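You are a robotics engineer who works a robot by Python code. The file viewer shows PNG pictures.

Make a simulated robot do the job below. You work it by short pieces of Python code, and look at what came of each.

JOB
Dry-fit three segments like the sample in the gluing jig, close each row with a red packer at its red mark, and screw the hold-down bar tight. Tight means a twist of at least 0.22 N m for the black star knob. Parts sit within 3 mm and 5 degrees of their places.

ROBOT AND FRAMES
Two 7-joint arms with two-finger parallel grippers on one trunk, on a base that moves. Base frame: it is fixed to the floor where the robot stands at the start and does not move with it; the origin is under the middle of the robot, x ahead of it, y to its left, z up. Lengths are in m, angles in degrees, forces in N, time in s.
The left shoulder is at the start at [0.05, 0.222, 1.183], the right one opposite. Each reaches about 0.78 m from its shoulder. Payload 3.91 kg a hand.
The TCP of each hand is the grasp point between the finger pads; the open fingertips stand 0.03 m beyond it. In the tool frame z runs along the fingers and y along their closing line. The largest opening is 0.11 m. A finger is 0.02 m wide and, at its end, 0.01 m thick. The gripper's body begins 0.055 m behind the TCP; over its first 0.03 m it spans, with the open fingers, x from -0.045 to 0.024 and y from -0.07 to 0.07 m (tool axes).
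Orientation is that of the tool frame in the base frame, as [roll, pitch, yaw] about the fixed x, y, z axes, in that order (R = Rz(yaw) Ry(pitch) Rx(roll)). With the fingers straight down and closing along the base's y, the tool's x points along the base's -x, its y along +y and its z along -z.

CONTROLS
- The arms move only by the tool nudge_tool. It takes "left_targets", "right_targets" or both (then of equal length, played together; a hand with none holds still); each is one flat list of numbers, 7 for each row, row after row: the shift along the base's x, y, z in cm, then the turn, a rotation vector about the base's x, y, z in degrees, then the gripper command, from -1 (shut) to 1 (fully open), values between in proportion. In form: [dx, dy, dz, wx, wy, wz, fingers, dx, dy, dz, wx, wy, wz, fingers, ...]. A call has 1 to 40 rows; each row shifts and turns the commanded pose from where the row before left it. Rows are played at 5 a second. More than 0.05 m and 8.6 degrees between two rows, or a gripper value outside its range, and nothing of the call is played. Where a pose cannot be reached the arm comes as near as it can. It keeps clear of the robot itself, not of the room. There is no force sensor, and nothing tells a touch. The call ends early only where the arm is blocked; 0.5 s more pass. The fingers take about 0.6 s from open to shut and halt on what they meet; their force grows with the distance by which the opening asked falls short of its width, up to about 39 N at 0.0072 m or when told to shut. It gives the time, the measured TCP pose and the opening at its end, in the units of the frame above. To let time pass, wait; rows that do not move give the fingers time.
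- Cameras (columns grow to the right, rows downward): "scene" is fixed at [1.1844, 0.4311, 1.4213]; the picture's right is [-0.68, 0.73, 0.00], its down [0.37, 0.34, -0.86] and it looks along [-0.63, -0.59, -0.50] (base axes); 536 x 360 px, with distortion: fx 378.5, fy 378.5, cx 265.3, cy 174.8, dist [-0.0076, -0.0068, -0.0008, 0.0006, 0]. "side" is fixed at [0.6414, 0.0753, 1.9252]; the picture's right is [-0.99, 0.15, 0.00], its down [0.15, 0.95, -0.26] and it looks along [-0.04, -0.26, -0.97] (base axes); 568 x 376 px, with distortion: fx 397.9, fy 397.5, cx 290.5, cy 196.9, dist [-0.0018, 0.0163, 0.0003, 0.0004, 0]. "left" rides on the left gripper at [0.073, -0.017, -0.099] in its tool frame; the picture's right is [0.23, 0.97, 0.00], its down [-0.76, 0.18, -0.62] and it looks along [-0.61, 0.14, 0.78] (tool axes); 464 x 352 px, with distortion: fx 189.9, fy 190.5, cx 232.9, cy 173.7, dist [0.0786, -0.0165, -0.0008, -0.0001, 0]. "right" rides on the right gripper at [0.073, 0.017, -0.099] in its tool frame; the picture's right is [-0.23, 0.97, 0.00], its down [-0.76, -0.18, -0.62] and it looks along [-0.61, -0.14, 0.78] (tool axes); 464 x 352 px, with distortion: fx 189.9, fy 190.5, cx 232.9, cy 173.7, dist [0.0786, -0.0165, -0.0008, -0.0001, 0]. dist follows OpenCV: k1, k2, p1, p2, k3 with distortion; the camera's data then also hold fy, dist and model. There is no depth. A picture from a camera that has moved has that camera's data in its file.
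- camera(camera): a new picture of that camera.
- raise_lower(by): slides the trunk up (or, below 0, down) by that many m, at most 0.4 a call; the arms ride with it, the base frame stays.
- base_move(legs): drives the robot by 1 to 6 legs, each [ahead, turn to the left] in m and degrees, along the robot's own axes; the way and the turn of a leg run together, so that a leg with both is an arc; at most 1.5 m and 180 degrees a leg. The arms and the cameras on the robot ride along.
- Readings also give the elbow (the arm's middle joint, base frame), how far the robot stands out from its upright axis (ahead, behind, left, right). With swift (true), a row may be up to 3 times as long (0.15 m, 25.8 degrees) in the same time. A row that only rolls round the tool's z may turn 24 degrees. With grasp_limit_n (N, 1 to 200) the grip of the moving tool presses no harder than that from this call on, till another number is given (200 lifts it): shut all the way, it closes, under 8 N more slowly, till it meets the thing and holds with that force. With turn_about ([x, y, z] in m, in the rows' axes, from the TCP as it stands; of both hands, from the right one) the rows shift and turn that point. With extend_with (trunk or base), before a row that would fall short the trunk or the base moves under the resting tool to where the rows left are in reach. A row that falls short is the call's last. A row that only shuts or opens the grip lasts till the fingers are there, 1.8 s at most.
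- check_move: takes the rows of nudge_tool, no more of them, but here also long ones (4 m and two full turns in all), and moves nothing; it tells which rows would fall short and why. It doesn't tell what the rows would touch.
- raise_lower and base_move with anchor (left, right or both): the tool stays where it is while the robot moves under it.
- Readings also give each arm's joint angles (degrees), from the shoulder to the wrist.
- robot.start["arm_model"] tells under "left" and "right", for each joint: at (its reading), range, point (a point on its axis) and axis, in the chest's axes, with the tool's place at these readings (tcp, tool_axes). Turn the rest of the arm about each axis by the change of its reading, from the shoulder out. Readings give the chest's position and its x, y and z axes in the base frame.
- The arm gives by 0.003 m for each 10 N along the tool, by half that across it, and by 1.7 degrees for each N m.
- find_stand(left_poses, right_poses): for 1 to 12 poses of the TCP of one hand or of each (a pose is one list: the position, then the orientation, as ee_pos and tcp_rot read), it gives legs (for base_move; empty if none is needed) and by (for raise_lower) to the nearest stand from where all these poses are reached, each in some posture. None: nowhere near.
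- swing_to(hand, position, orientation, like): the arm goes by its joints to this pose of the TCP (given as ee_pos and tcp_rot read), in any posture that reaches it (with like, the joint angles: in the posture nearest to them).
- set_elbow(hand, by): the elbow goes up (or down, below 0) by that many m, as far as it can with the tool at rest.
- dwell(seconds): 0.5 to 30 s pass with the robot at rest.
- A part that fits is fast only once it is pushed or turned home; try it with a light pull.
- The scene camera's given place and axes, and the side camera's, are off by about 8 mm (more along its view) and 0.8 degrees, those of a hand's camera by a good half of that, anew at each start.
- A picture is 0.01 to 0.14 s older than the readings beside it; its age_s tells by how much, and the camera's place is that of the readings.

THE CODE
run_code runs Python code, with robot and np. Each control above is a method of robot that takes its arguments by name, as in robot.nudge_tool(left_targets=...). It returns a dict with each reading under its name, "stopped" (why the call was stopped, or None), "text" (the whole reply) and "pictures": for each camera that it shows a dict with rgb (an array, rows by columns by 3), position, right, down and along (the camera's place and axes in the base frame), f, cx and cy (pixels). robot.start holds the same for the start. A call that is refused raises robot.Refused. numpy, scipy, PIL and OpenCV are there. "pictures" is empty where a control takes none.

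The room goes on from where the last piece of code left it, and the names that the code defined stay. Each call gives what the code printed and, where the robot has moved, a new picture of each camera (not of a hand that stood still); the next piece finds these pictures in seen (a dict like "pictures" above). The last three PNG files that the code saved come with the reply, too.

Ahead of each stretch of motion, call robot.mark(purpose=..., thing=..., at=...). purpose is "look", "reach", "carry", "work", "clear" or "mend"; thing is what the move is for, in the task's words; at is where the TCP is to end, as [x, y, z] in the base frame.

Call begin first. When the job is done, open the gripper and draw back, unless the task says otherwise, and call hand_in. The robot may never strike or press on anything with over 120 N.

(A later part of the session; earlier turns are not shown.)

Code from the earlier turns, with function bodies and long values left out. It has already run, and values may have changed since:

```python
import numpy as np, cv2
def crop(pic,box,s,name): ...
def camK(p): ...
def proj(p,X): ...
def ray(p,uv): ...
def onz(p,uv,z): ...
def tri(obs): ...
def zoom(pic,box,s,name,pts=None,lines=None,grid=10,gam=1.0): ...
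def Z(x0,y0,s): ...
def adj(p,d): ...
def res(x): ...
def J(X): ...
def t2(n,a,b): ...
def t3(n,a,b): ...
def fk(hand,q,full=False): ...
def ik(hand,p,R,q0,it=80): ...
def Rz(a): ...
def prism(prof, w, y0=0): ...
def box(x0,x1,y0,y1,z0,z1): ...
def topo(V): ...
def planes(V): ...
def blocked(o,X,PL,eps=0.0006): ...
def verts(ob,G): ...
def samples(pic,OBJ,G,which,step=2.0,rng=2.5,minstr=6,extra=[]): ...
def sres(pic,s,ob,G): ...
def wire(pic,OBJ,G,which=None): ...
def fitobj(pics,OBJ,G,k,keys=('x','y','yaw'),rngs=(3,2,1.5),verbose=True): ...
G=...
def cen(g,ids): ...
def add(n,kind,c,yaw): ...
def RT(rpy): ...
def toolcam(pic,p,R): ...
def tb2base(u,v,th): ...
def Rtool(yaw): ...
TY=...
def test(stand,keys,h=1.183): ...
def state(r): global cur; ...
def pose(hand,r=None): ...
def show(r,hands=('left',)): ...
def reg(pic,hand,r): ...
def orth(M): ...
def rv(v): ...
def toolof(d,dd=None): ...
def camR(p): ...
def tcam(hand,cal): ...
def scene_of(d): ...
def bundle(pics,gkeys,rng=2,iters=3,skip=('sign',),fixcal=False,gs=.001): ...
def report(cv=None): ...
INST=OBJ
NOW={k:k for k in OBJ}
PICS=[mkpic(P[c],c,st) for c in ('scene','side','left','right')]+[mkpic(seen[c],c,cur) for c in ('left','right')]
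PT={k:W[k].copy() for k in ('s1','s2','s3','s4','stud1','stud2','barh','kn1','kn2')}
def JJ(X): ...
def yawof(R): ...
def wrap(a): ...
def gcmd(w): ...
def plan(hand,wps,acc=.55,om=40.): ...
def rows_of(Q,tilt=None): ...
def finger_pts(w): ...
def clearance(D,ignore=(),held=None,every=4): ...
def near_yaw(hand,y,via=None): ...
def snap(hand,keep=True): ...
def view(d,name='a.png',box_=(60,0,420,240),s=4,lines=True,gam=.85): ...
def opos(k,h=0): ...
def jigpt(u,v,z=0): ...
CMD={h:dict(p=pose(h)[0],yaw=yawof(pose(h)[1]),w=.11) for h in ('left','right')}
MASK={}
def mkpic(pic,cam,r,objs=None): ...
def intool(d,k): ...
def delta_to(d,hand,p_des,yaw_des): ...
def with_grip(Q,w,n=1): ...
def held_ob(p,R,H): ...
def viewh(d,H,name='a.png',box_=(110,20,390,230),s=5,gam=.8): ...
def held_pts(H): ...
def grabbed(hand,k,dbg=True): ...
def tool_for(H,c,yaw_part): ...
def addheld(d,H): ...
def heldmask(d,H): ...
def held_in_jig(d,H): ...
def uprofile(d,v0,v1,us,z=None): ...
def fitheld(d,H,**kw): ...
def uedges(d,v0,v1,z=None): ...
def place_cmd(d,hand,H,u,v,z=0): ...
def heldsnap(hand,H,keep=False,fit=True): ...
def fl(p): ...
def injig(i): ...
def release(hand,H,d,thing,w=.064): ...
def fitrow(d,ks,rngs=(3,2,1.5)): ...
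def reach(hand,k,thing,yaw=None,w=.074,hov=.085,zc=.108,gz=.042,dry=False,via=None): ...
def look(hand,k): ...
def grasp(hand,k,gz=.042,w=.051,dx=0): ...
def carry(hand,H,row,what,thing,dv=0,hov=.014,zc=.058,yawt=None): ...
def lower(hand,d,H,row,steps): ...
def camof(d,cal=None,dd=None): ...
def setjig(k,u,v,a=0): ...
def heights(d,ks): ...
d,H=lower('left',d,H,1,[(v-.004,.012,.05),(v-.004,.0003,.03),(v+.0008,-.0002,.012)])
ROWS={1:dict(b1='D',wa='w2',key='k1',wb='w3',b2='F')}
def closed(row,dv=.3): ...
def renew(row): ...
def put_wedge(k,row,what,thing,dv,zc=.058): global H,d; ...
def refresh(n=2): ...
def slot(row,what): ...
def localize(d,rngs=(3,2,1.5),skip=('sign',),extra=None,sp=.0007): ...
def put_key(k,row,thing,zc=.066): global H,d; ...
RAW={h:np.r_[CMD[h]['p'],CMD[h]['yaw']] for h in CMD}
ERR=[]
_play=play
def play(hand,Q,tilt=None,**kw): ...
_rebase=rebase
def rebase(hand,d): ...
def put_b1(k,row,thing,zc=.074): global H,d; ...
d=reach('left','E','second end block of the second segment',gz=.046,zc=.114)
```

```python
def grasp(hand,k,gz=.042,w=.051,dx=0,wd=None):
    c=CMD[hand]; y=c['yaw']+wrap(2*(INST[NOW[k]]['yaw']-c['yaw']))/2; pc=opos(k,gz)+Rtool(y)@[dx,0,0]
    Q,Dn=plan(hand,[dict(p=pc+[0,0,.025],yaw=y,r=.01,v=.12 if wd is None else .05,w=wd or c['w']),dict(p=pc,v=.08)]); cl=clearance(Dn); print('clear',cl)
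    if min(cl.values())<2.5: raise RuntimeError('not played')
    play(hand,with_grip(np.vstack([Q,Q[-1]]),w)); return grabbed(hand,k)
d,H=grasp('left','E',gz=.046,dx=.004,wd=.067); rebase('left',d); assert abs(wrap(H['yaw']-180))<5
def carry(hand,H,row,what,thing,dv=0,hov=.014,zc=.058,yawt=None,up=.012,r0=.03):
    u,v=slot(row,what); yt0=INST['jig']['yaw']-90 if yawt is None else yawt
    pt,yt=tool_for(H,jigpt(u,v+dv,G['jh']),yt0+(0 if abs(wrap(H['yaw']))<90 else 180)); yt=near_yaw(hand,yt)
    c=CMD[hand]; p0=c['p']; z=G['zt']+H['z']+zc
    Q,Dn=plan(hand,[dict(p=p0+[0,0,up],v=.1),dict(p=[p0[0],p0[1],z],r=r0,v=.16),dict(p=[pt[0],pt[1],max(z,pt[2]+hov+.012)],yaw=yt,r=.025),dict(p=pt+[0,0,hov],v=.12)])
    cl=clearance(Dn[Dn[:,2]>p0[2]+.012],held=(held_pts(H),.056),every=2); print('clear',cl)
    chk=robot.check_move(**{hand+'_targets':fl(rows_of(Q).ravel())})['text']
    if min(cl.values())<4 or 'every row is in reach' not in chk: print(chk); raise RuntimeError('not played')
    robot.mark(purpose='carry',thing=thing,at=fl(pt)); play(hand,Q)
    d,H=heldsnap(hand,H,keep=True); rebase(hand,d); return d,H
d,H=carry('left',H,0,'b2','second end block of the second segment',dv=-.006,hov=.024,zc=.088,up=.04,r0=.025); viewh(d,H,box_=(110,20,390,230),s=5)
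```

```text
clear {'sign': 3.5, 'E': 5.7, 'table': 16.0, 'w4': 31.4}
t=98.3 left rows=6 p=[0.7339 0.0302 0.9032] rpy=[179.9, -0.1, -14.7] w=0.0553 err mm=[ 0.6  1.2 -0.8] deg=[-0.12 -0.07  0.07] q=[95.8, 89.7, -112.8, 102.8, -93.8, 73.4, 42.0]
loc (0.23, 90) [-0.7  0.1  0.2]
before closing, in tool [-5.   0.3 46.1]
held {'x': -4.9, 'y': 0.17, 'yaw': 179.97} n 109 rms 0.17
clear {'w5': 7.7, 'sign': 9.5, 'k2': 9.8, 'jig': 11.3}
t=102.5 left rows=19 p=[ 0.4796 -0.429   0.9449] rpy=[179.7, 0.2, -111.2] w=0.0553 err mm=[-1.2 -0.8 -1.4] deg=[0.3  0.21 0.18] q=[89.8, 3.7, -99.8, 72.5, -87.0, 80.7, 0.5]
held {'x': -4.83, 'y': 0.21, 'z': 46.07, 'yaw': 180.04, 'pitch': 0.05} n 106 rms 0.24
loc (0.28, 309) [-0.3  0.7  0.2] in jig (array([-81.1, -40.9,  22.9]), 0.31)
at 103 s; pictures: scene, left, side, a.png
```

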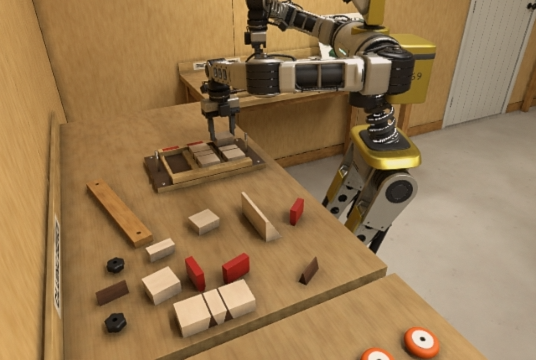

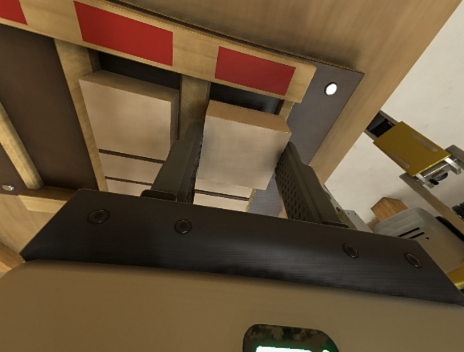

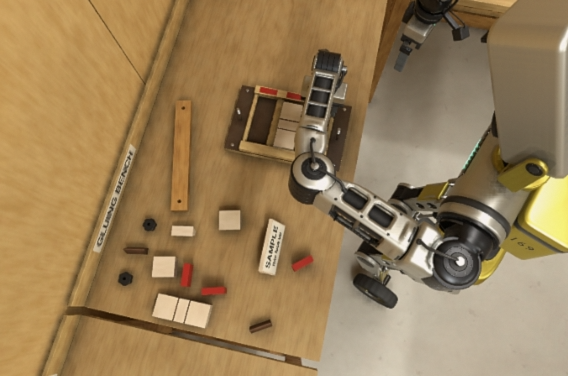

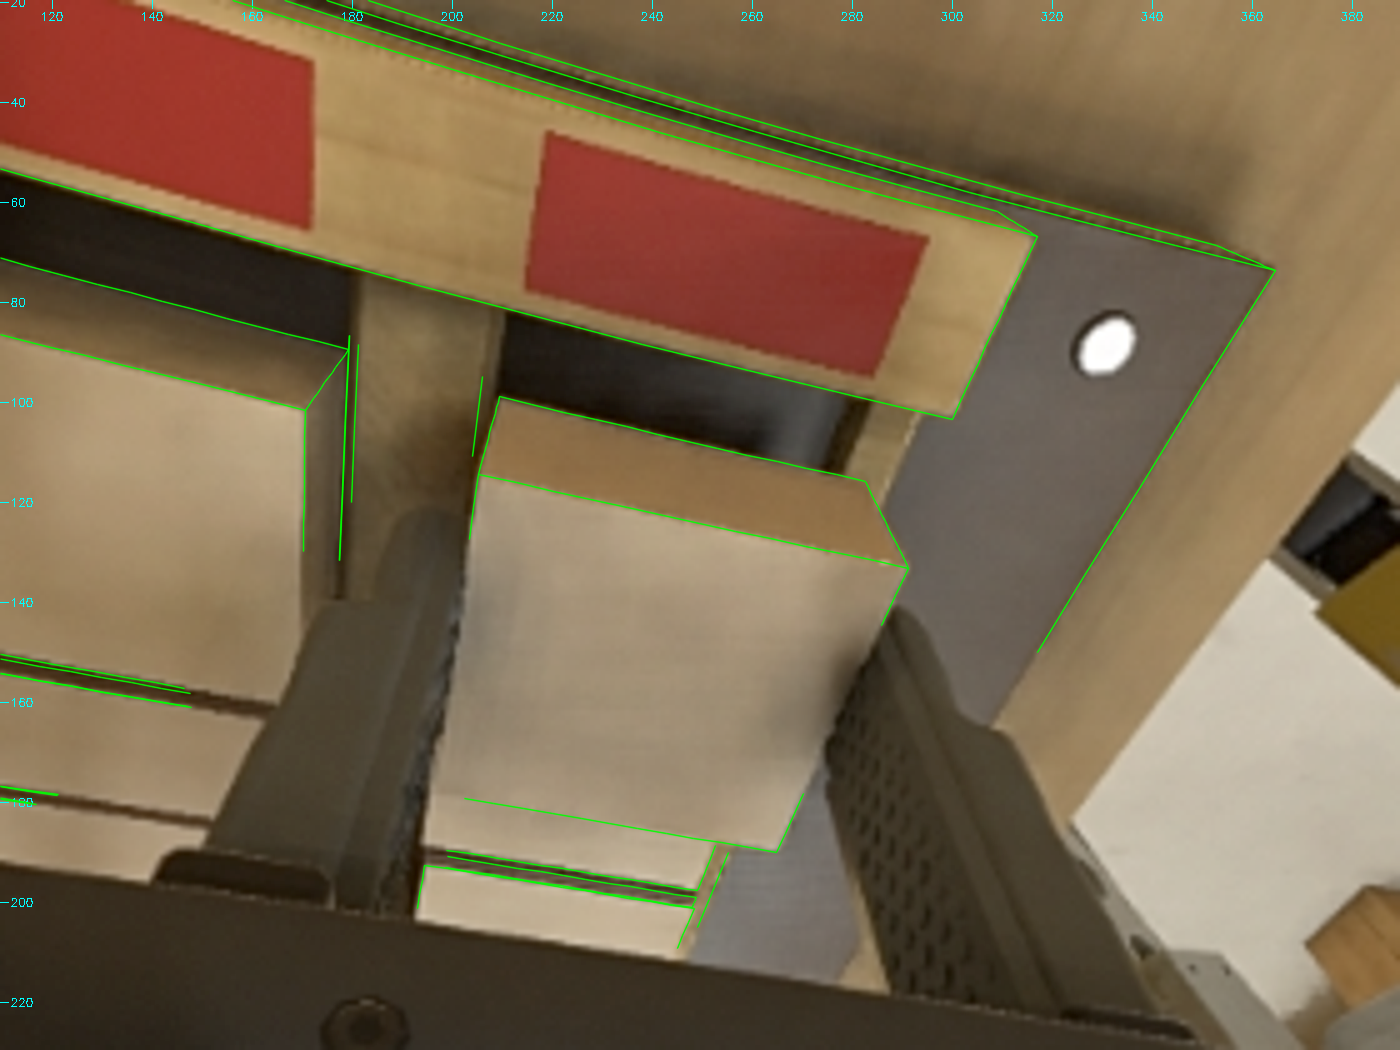

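```python
for e in ERR[-3:]: print(e[1],np.round(e[2],3),np.round(e[3],1))
v=slot(0,'b2')[1]
d,H=lower('left',d,H,0,[(v-.006,.012,.05),(v-.006,.0003,.03),(v+.0003,-.0002,.012)]); rebase('left',d); print(np.round(ERR[-1][3],1))
renew(0); closed(0,0); viewh(d,H,box_=(110,20,390,230),s=5)
```

```text
96.5 [0.729 0.03  0.943] [0.4 1.3 0.5 0. ]
98.3 [0.734 0.029 0.904] [1.5 1.5 0.6 0.1]
102.5 [ 0.479 -0.429  0.945] [-0.   0.6 -0.5  0.3]
t=104.2 left rows=7 p=[ 0.483  -0.4211  0.9228] rpy=[-180.0, 0.1, -111.6] w=0.0553 err mm=[-0.1  1.2  0.7] deg=[ 0.09 -0.04 -0.16] q=[87.8, 5.0, -101.3, 73.7, -88.8, 78.5, 0.4]
held {'x': -4.8, 'y': 0.28, 'z': 46.1, 'yaw': 180.09, 'pitch': -0.01} n 110 rms 0.18
loc (0.2, 160) [0.3 0.4 0.1] in jig (array([-80.3, -33. ,   0.4]), -0.16)
[-0.3  0.9  0.1  0.1]
at 104 s; pictures: scene, left, side, a.png
```

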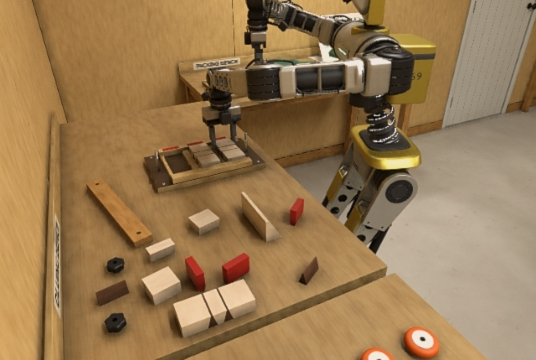

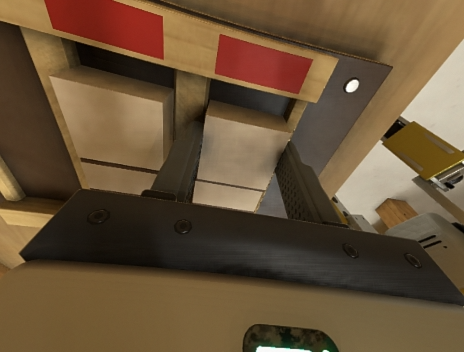

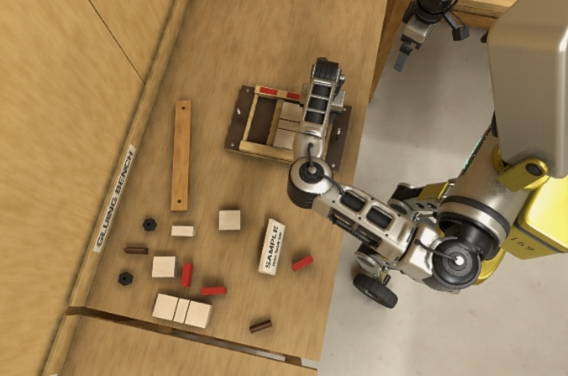

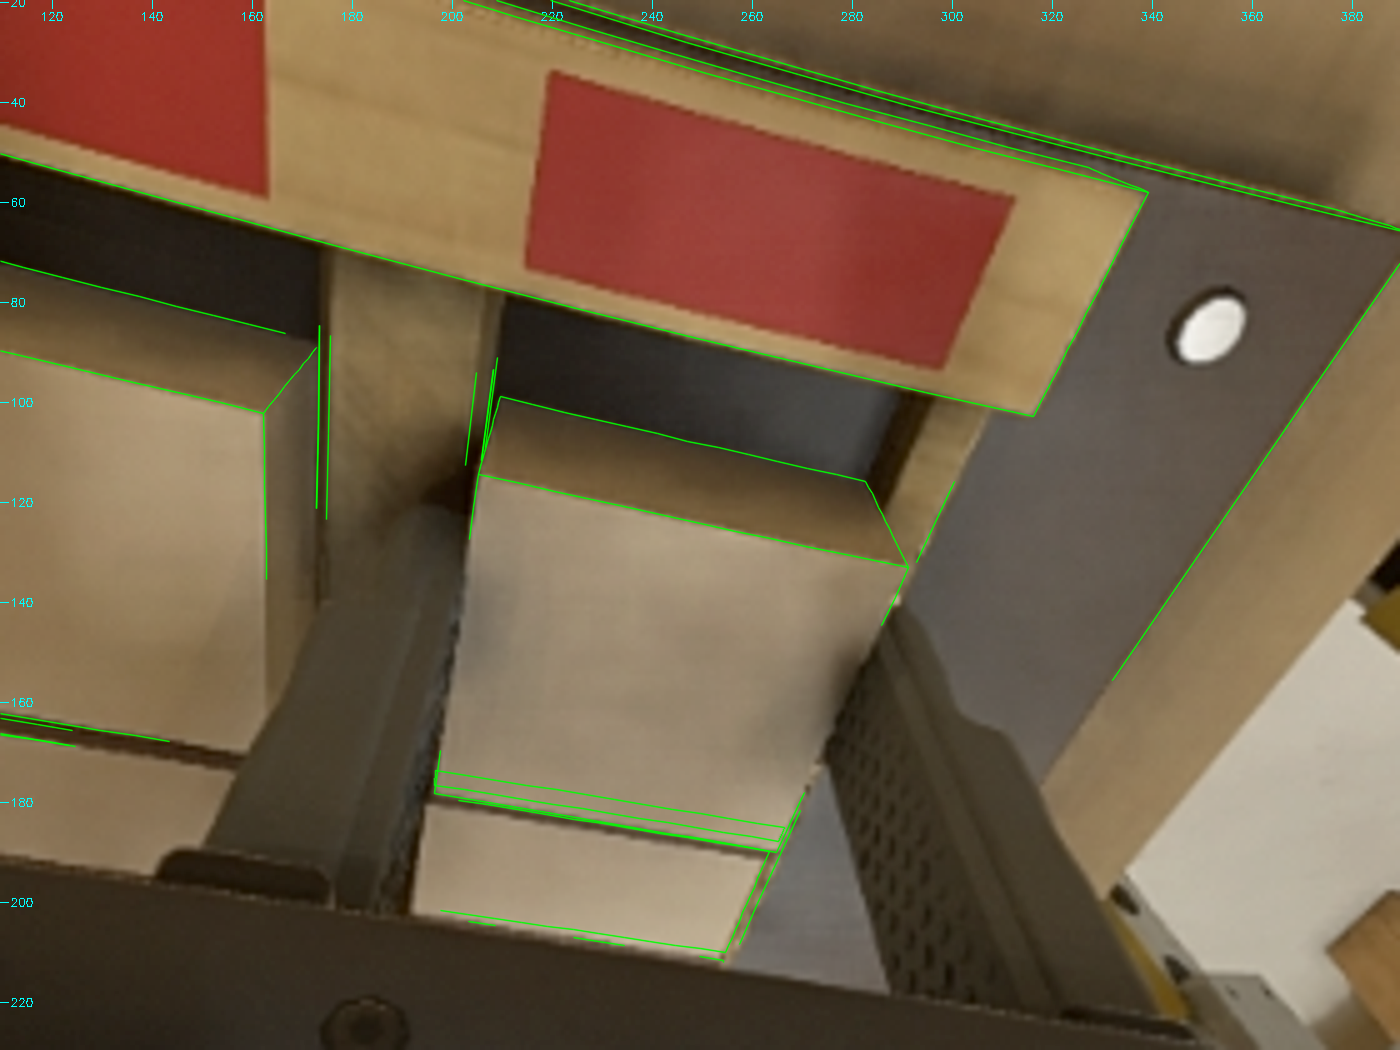

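```python
d=release('left',H,d,'second end block of the second segment'); rebase('left',d); viewh(d,None,'b.png',box_=(160,70,340,220),s=6)
p0=CMD['left']['p']
robot.mark(purpose='clear',thing='second segment',at=fl(p0+[0,0,.075]))
Q,Dn=plan('left',[dict(p=p0+[0,0,.024],v=.12),dict(p=p0+[0,0,.075])]); play('left',Q)
d=snap('left'); print(localize(d)); viewh(d,None,'c.png',box_=(60,20,400,230),s=4); fitrow(d,['E','F'])
bx,by,bh=cur['robot x, y, heading']; x,y,h=bx,by,bh
legs=[[0.07,38],[0.09,-36]]
for a,t in legs:
    ch=a*np.sinc(np.radians(t)/2/np.pi); x+=ch*np.cos(np.radians(h+t/2)); y+=ch*np.sin(np.radians(h+t/2)); h+=t
    print(x,y,h,JJ([x,y,0])[:2],h-INST['jig']['yaw'])
pe=np.array([x,y,0])+Rz(h-bh)@(CMD['left']['p']-[bx,by,0]); print(pe)
```

```text
t=104.8 left rows=1 p=[ 0.4831 -0.4209  0.9227] rpy=[-180.0, 0.1, -111.6] w=0.0642 err mm=[0.2 1.1 0. ] deg=[ 0.09 -0.04  0.04] q=[87.7, 5.0, -101.2, 73.6, -88.8, 78.5, 0.3]
loc (0.27, 187)
   E ([-80.1, -34.0], 0.0)
t=106.3 left rows=5 p=[ 0.4832 -0.4205  0.9967] rpy=[-180.0, 0.1, -111.6] w=0.0642 err mm=[ 0.2  1.3 -1. ] deg=[ 0.09 -0.04  0.06] q=[95.9, 6.0, -97.7, 75.6, -82.4, 84.7, 0.4]
(0.24, 373)
   E ([-79.9, -34.2], -0.1)
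   F ([0.6, -34.2], 0.1)
0.22198590460131049 -0.11039022544062116 -5.399999999999999 [-436.6  157.1] 16.001015664383193
0.30323182873811916 -0.14554847633972112 -41.4 [-348.2  154. ] -19.998984335616807
[ 0.6385 -0.4739  0.9977]
at 106 s; pictures: scene, left, side, b.png, c.png
```

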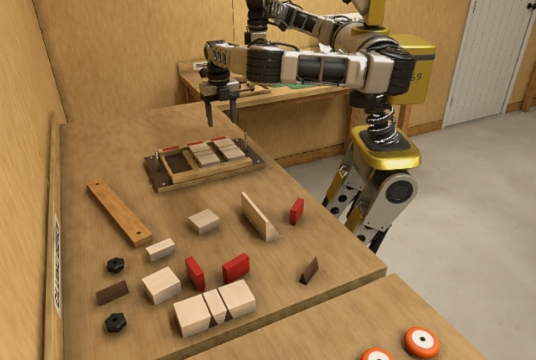

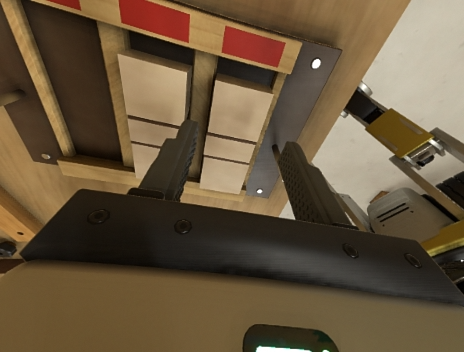

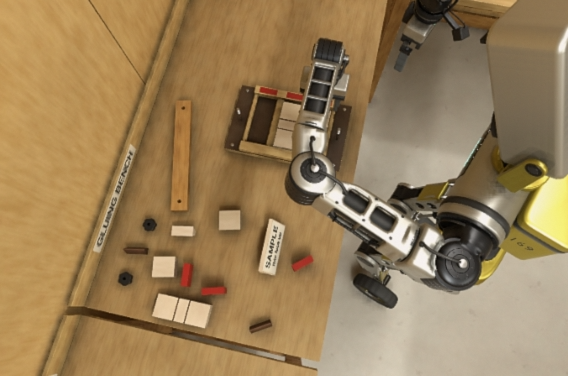

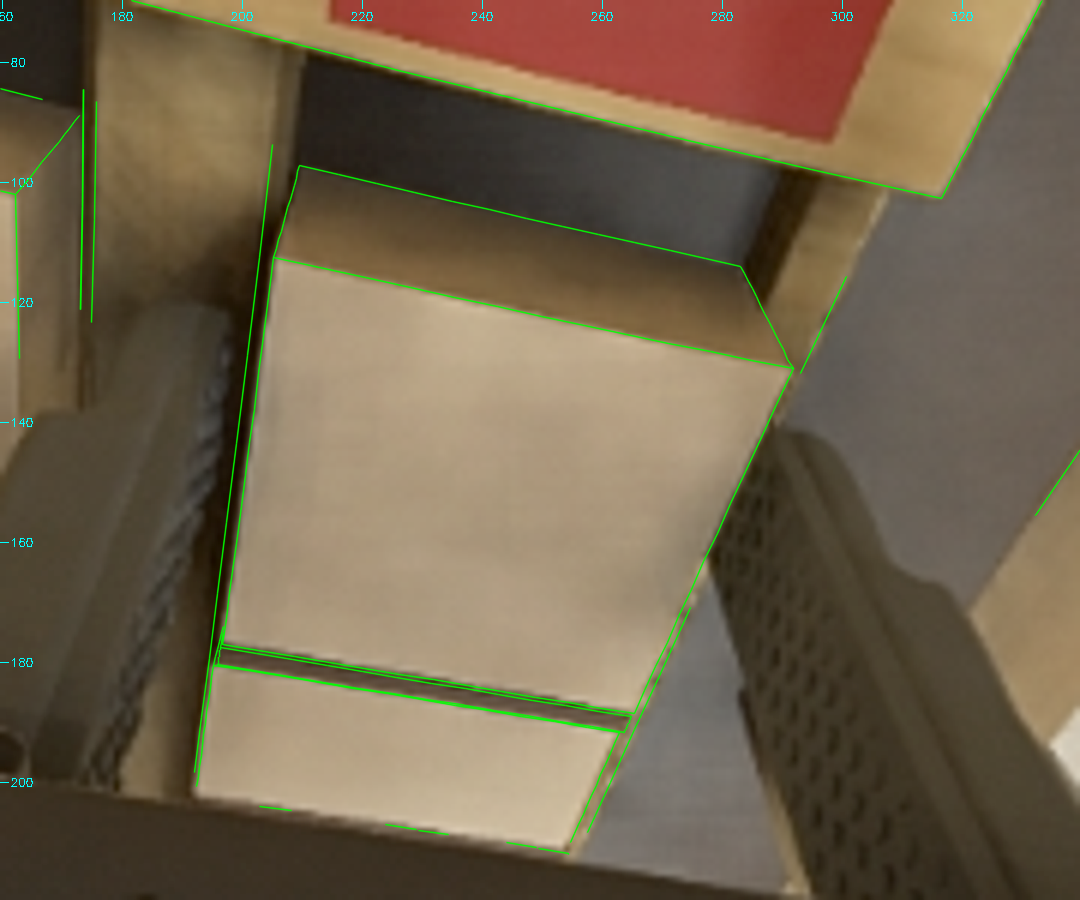

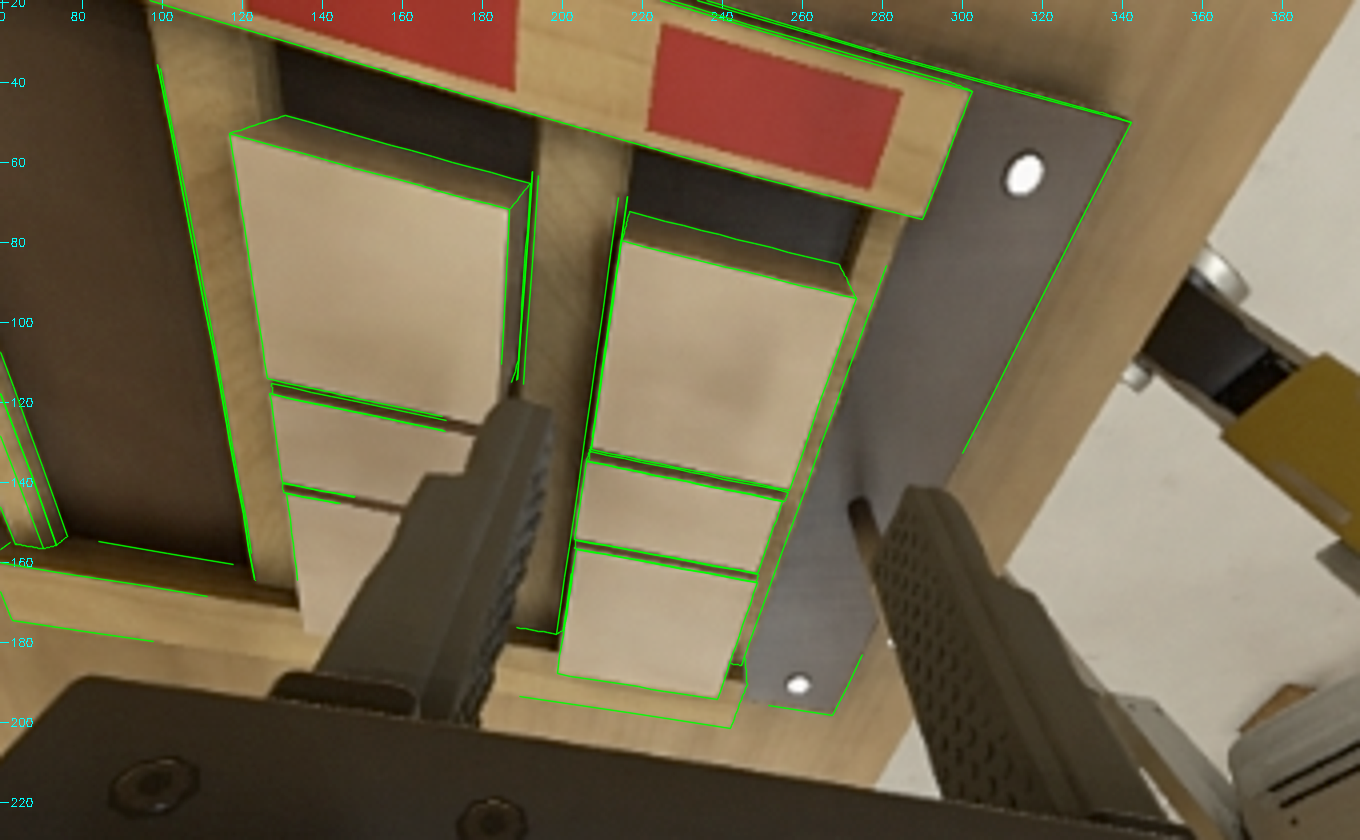

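```python
robot.mark(purpose='reach',thing='dark wedge of the third segment',at=fl(pe))
r=state(robot.base_move(legs=legs)); show(r,('left','right'))
def resync(hand,d=None):
    p,R=pose(hand) if d is None else toolof(d); CMD[hand]['p']=p.copy(); CMD[hand]['yaw']+=wrap(yawof(R)-CMD[hand]['yaw']); RAW[hand]=np.r_[p,CMD[hand]['yaw']]
d=snap('left'); print(localize(d,sp=.0015),d['d'][:3]*1000,np.degrees(d['d'][3:])); resync('left',d); resync('right')
print(JJ([*cur['robot x, y, heading'][:2],0]))
viewh(d,None,box_=(20,0,460,240),s=3)
dR=snap('right'); print(localize(dR,sp=.0015),dR['d'][:3]*1000,np.degrees(dR['d'][3:])); viewh(dR,None,'b.png',box_=(20,0,460,240),s=3)
```

```text
t 114.4 stopped stopped in leg 2: the robot was blocked (the scanner: something stands in the base's way); the commanded pose is now the measured one base [0.3008, -0.1415, -38.6] chest [0.301, -0.1396, 1.1844]
left [0.6472, -0.4543, 0.9979] [179.9, 0.2, -107.3] w 0.0642 q [95.9, 5.9, -97.7, 75.5, -82.4, 84.7, 0.4]
right [0.4327, -0.5221, 1.113] [179.9, 0.0, 141.2] w 0.1099 q [101.0, 58.0, -77.3, 123.0, -72.6, 104.9, -112.0]
(0.27, 255) [ 0.0677 -0.4495 -0.0277] [ 0.0716 -0.0118 -0.0311]
[-351.9  156.9 -858. ]
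(0.39, 665) [ 0.8281  0.2078 -0.7229] [-0.0772 -0.0899  0.0039]
at 114 s; pictures: scene, right, left, side, a.png, b.png
```

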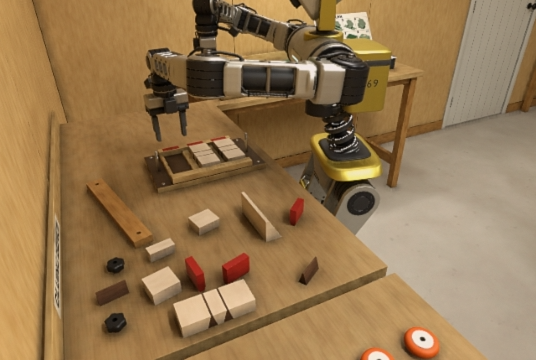

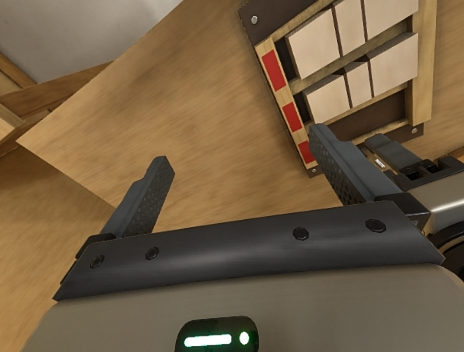

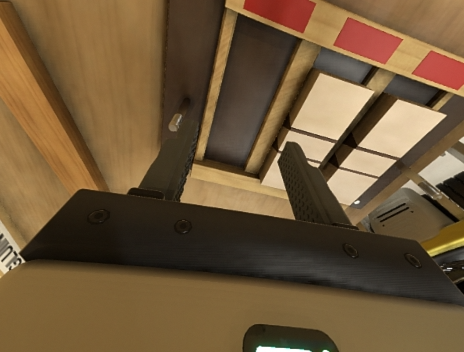

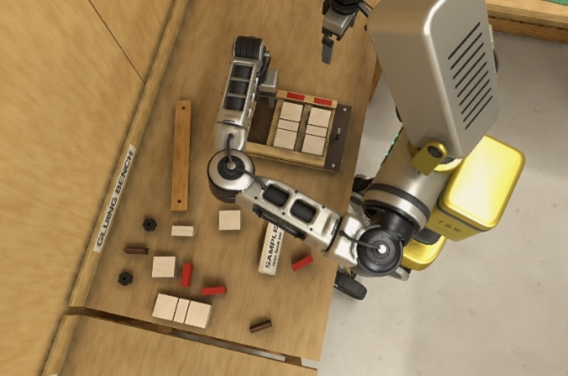

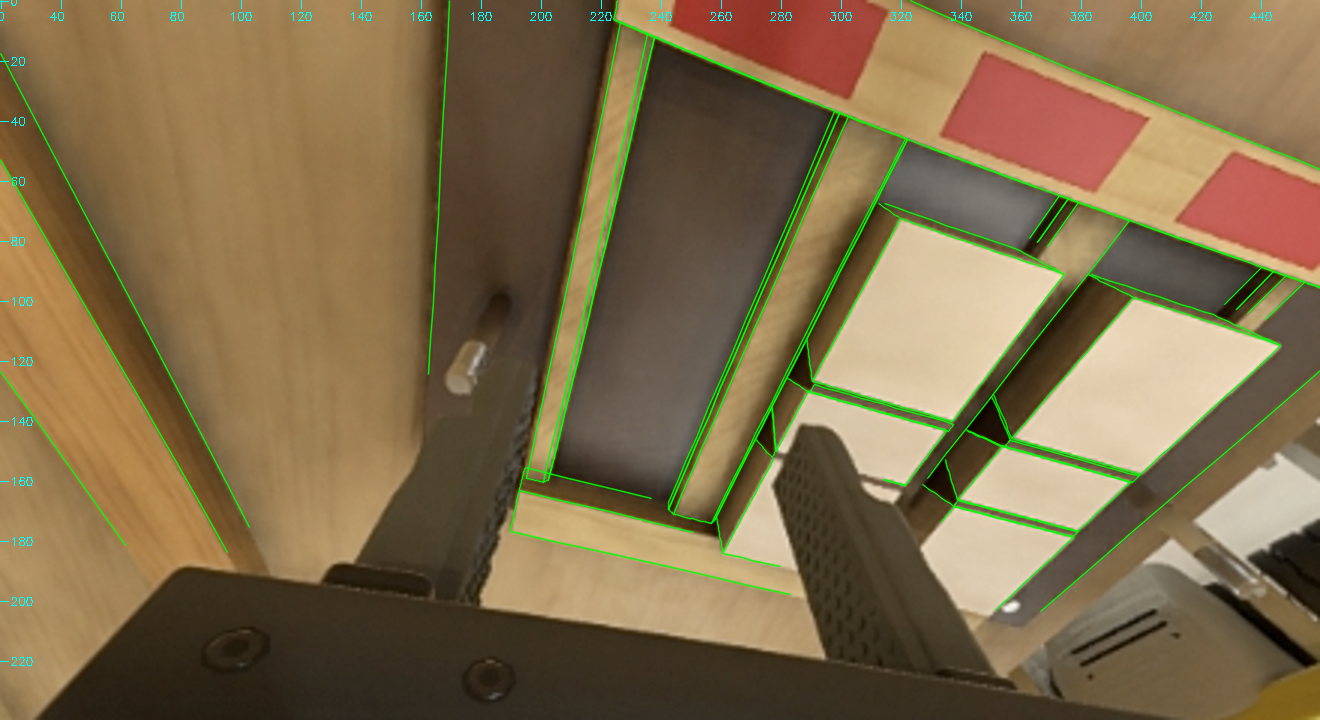

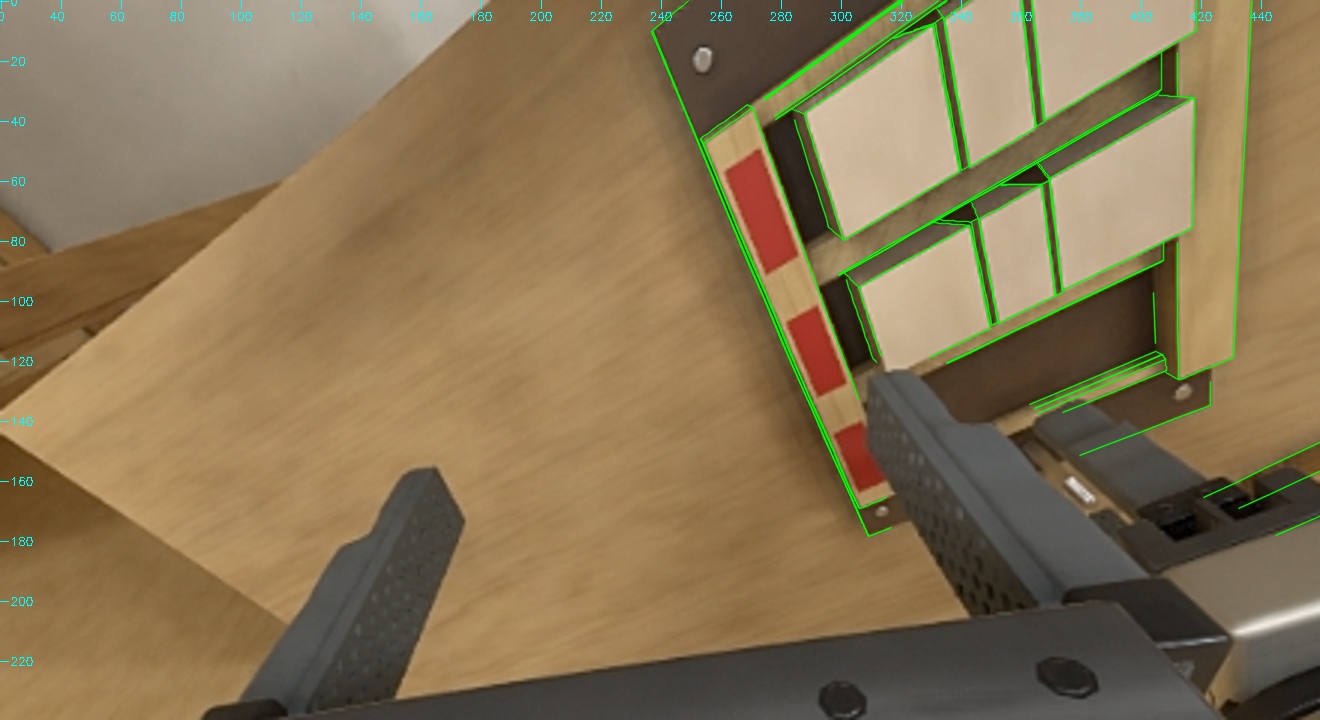

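```python
PICS[-1]['noedge']=False
m=MASK['right'].copy(); m[120:,340:]=True; PICS[-1]['mask']=m
refresh(2)
def can(hand,p,yaw):
    c=CMD[hand]; dp=(np.array(p)-c['p'])*100
    return robot.check_move(**{hand+'_targets':fl([*dp,0,0,wrap(yaw-c['yaw']),0])})['text']
for k in ('w6','w4','A','C','k3','p1','p2','bar'): print(k,can('left',opos(k,.043),TY[k]))
for k in ('kn1','kn2'): print(k,can('left',[*PT[k][:2],G['zt']+.034],-60))
print('p3 right',can('right',opos('p3',.06),109),can('right',jigpt(-.08,-.068,.08),68.6))
```

```text
rms 0.255 19747
rms 0.254 19771
{'zt': 858.02, 'w': 55.66, 'L': 51.62, 'K': 25.71, 'pt': 15.68, 'ph': 44.9, 'jh': 18.22, 'jl': 153.27, 'jfh': 17.61, 'jp': 79.92, 'bh': 19.57} [-3.5  -3.66  4.8 ] [-0.01 -0.41  0.26]
1 {'b1': ([-0.5, 50.3], 0.0), 'wa': ([0.3, 22.8], 0.1), 'key': ([0.2, 8.4], 0.1), 'wb': ([-0.5, -6.0], 0.0), 'b2': ([0.4, -34.1], 0.1)}
0 {'b1': ([-80.1, 50.2], -0.0), 'wa': ([-80.2, 22.8], 0.1), 'key': ([-79.1, 8.4], 0.0), 'wb': ([-79.8, -6.4], 0.1), 'b2': ([-80.1, -34.0], -0.0)}
w6 every row is in reach
w4 every row is in reach
A every row is in reach
C every row is in reach
k3 every row is in reach
p1 every row is in reach
p2 every row is in reach
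bar every row is in reach
kn1 every row is in reach
kn2 left hand would fall short: row 1 (row 1: the arm is stretched; short by 0.005 m and 0.0 degrees; the last pose is in reach with the trunk moved by -0.05 m; with extend_with the robot looks for a place from which the rows are in reach)
p3 right right hand would fall short: row 1 (row 1: the arm would meet the other arm; short by 0.117 m and 6.0 degrees; no clear posture reaches the last pose from here; with extend_with the robot looks for a place from which the rows are in reach) every row is in reach
at 114 s; pictures: scene, side
```

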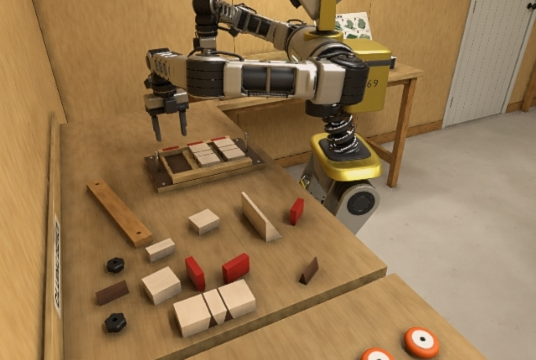

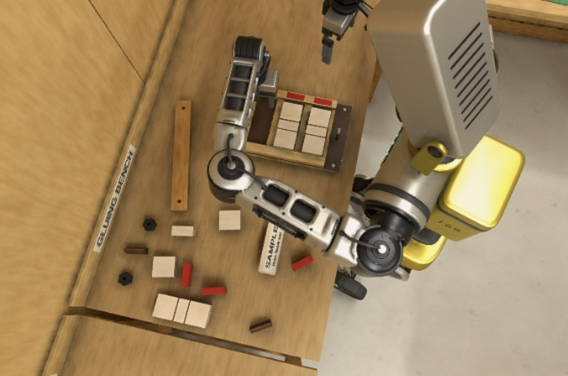

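```python
ROWS[2]=dict(b1='A',wa='w4',key='k3',wb='w6',b2='C')
def reach(hand,k,thing,yaw=None,w=.074,hov=.085,zc=.108,gz=.042,dry=False,via=None,mid=None,lift=True):
    c=CMD[hand]; o=INST[NOW[k]]; y=yaw if yaw is not None else TY[k]
    y=near_yaw(hand,y+wrap(2*(o['yaw']-y))/2,via); h=opos(k,hov); p0=c['p']; z=G['zt']+zc
    wp=[dict(p=[p0[0],p0[1],p0[2]+.024],v=.12),dict(p=[p0[0],p0[1],max(z,p0[2]+.04)],r=.03)] if lift else []
    if mid is not None: wp.append(dict(p=mid,r=.12,yaw=(c['yaw']+y)/2))
    Q,Dn=plan(hand,wp+[dict(p=[h[0],h[1],max(z,h[2]+.015)],yaw=y,w=w,r=.03),dict(p=h,v=.12)])
    cl=clearance(Dn[Dn[:,2]>p0[2]+.024] if lift else Dn); print('clear',cl)
    chk=robot.check_move(**{hand+'_targets':fl(rows_of(Q).ravel())})['text']
    if dry or min(cl.values())<3 or 'every row is in reach' not in chk: print(chk); raise RuntimeError('not played')
    robot.mark(purpose='reach',thing=thing,at=fl(opos(k,gz))); play(hand,Q)
    return look(hand,k)
d=reach('left','w4','dark wedge of the third segment',gz=.0435,zc=.115,lift=False,mid=jigpt(.07,.34,.128)); viewh(d,None,box_=(20,0,460,240),s=3)
```

```text
clear {'stud1': 22.5, 'w4': 27.0, 'sign': 33.3, 'p2': 42.6}
t=118.2 left rows=17 p=[0.7263 0.1114 0.9429] rpy=[179.9, -0.2, -80.4] w=0.0742 err mm=[-0.3  1.2 -0.1] deg=[-0.21  0.06 -0.16] q=[98.5, 127.1, -105.7, 131.5, -99.5, 86.7, -36.3]
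loc (0.14, 91) [ 0.7 -0.7  0.9]
w4 shift mm 0.0 0.0 deg -0.03 n 94 rms 0.11
at 118 s; pictures: scene, left, side, a.png
```

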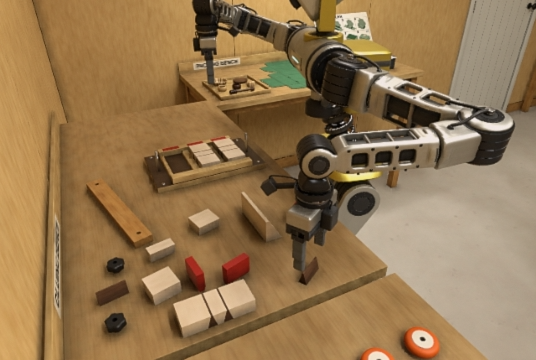

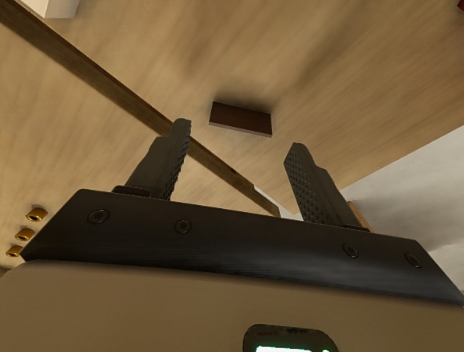

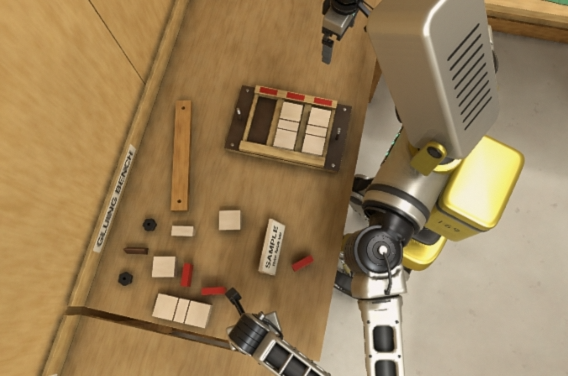

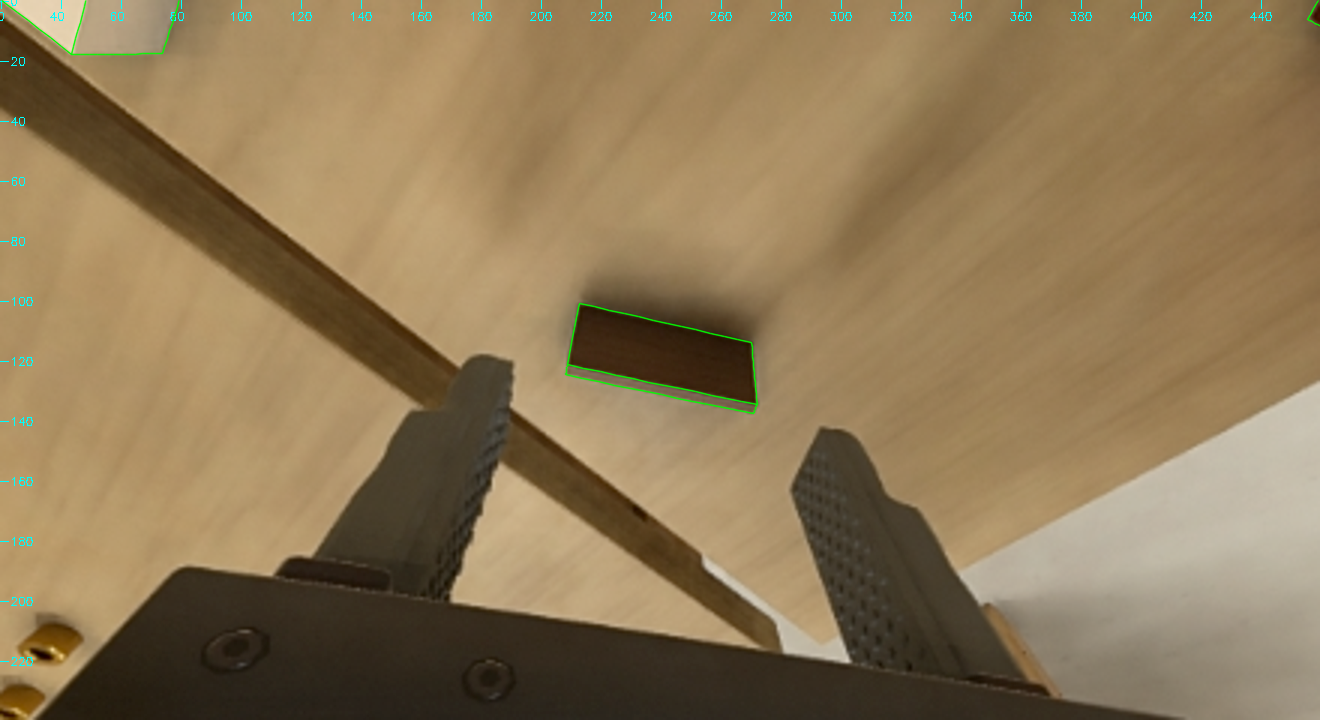

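```python
put_wedge('w4',2,'wa','dark wedge of the third segment',-.001,zc=.074)
```

```text
clear {'w4': 9.1, 'table': 13.5, 'p2': 66.2, 'p3': 66.7}
t=120.0 left rows=6 p=[0.7271 0.1127 0.9009] rpy=[179.7, 0.2, -79.9] w=0.0551 err mm=[ 0.5  2.5 -0.6] deg=[0.15 0.33 0.37] q=[99.3, 125.9, -116.6, 128.8, -106.3, 79.2, -35.4]
loc (0.02, 5) [ 0.1 -0.6 -0. ]
before closing, in tool [ 0.7  0.2 42.5]
held {'x': 0.9, 'y': 0.11, 'yaw': -0.03} n 81 rms 0.15
clear {'jig': 6.2, 'stud1': 7.5, 'w2': 13.9, 'table': 14.0}
t=124.0 left rows=18 p=[ 0.6533 -0.4218  0.9319] rpy=[179.8, 0.3, -111.1] w=0.0551 err mm=[-0.7  2.1 -0.9] deg=[0.35 0.08 0.29] q=[90.0, 11.7, -101.6, 83.7, -88.5, 78.7, -0.5]
held {'x': 1.05, 'y': -0.22, 'z': 42.12, 'yaw': 0.18, 'pitch': 0.0} n 75 rms 0.17
loc (0.29, 191) [0.2 0.6 0.1] in jig (array([78.7, 23.6, 13.5]), 0.56)
t=125.2 left rows=4 p=[ 0.6552 -0.424   0.9196] rpy=[179.8, 0.3, -111.6] w=0.0551 err mm=[ 1.4 -0.4  1.2] deg=[0.35 0.08 0.01] q=[88.6, 11.0, -102.3, 82.2, -89.5, 77.6, -1.5]
held {'x': 0.88, 'y': -0.13, 'z': 42.29, 'yaw': 0.13, 'pitch': 0.24} n 65 rms 0.11
loc (0.23, 196) [-0.2 -0.1 -0.4] in jig (array([80.3, 21.2,  0.6]), -0.06)
at 125 s; pictures: scene, left, side, a.png
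```

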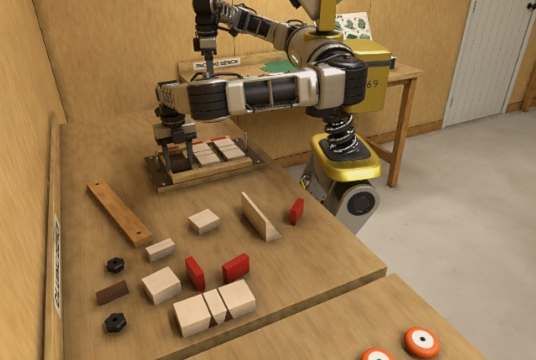

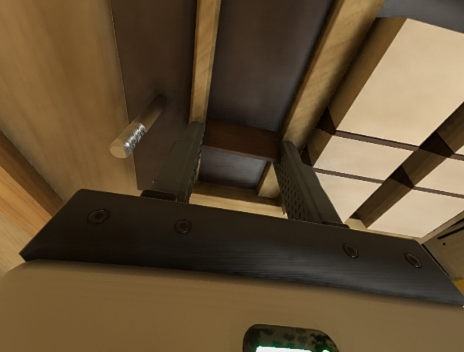

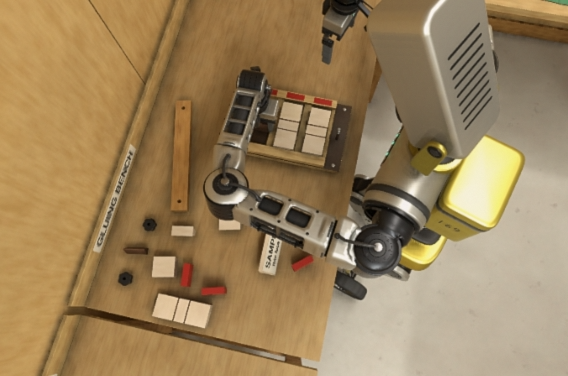

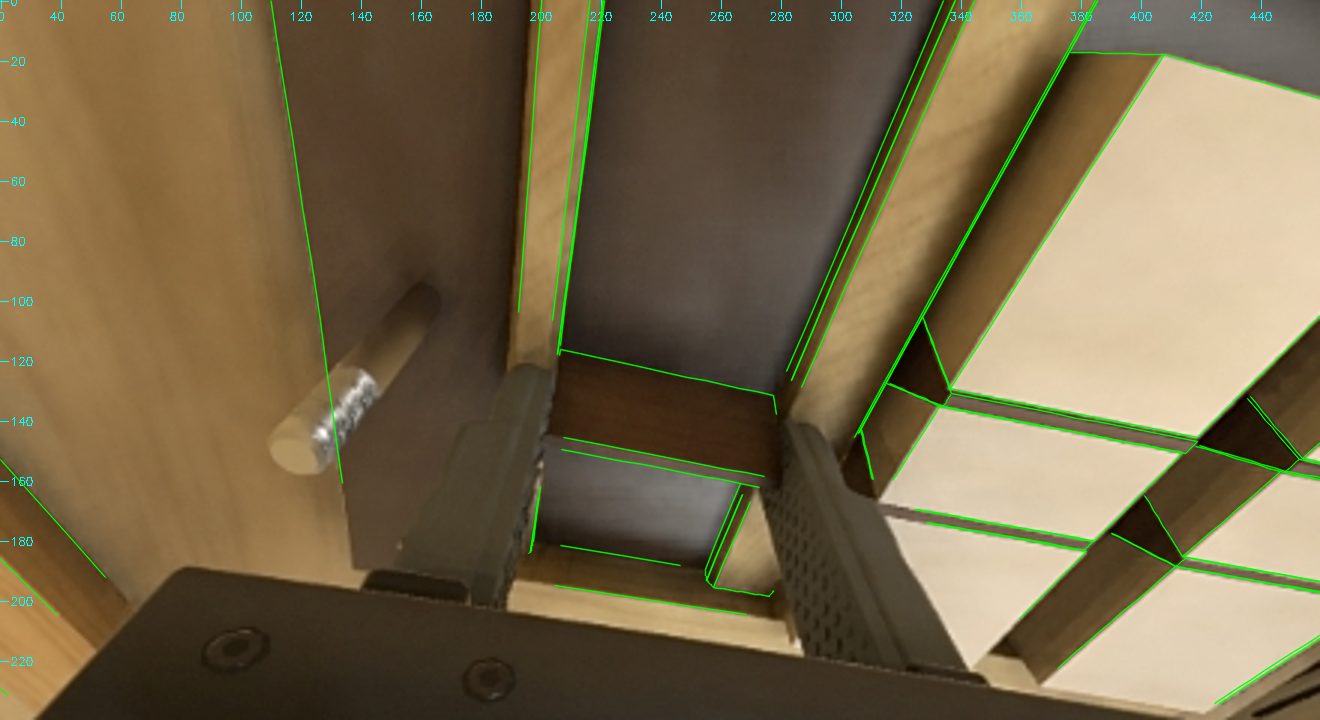

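```python
rebase('left',d); d=release('left',H,d,'dark wedge of the third segment'); rebase('left',d)
d=reach('left','w6','second dark wedge of the third segment',gz=.0435,zc=.125); viewh(d,None,box_=(20,0,460,240),s=3)
```

```text
t=125.8 left rows=1 p=[ 0.6552 -0.424   0.9195] rpy=[179.8, 0.3, -111.6] w=0.0642 err mm=[1.1 0.9 0.4] deg=[0.35 0.08 0.01] q=[88.6, 10.9, -102.3, 82.2, -89.5, 77.6, -1.5]
loc (0.24, 226)
   w4 ([80.1, 21.0], -0.4)
clear {'stud1': 3.8, 'w4': 9.8, 'w2': 10.3, 'k1': 10.4}
t=129.4 left rows=16 p=[ 1.0232 -0.1307  0.9419] rpy=[179.8, 0.2, -101.3] w=0.0731 err mm=[-2.1  1.1 -1.1] deg=[0.24 0.16 0.09] q=[87.8, 44.3, -99.3, 39.7, -82.6, 82.2, -67.5]
loc (0.19, 245) [-0.5 -1.1  0.3]
w6 shift mm -0.3 0.1 deg 0.19 n 94 rms 0.12
at 129 s; pictures: scene, left, side, a.png
```

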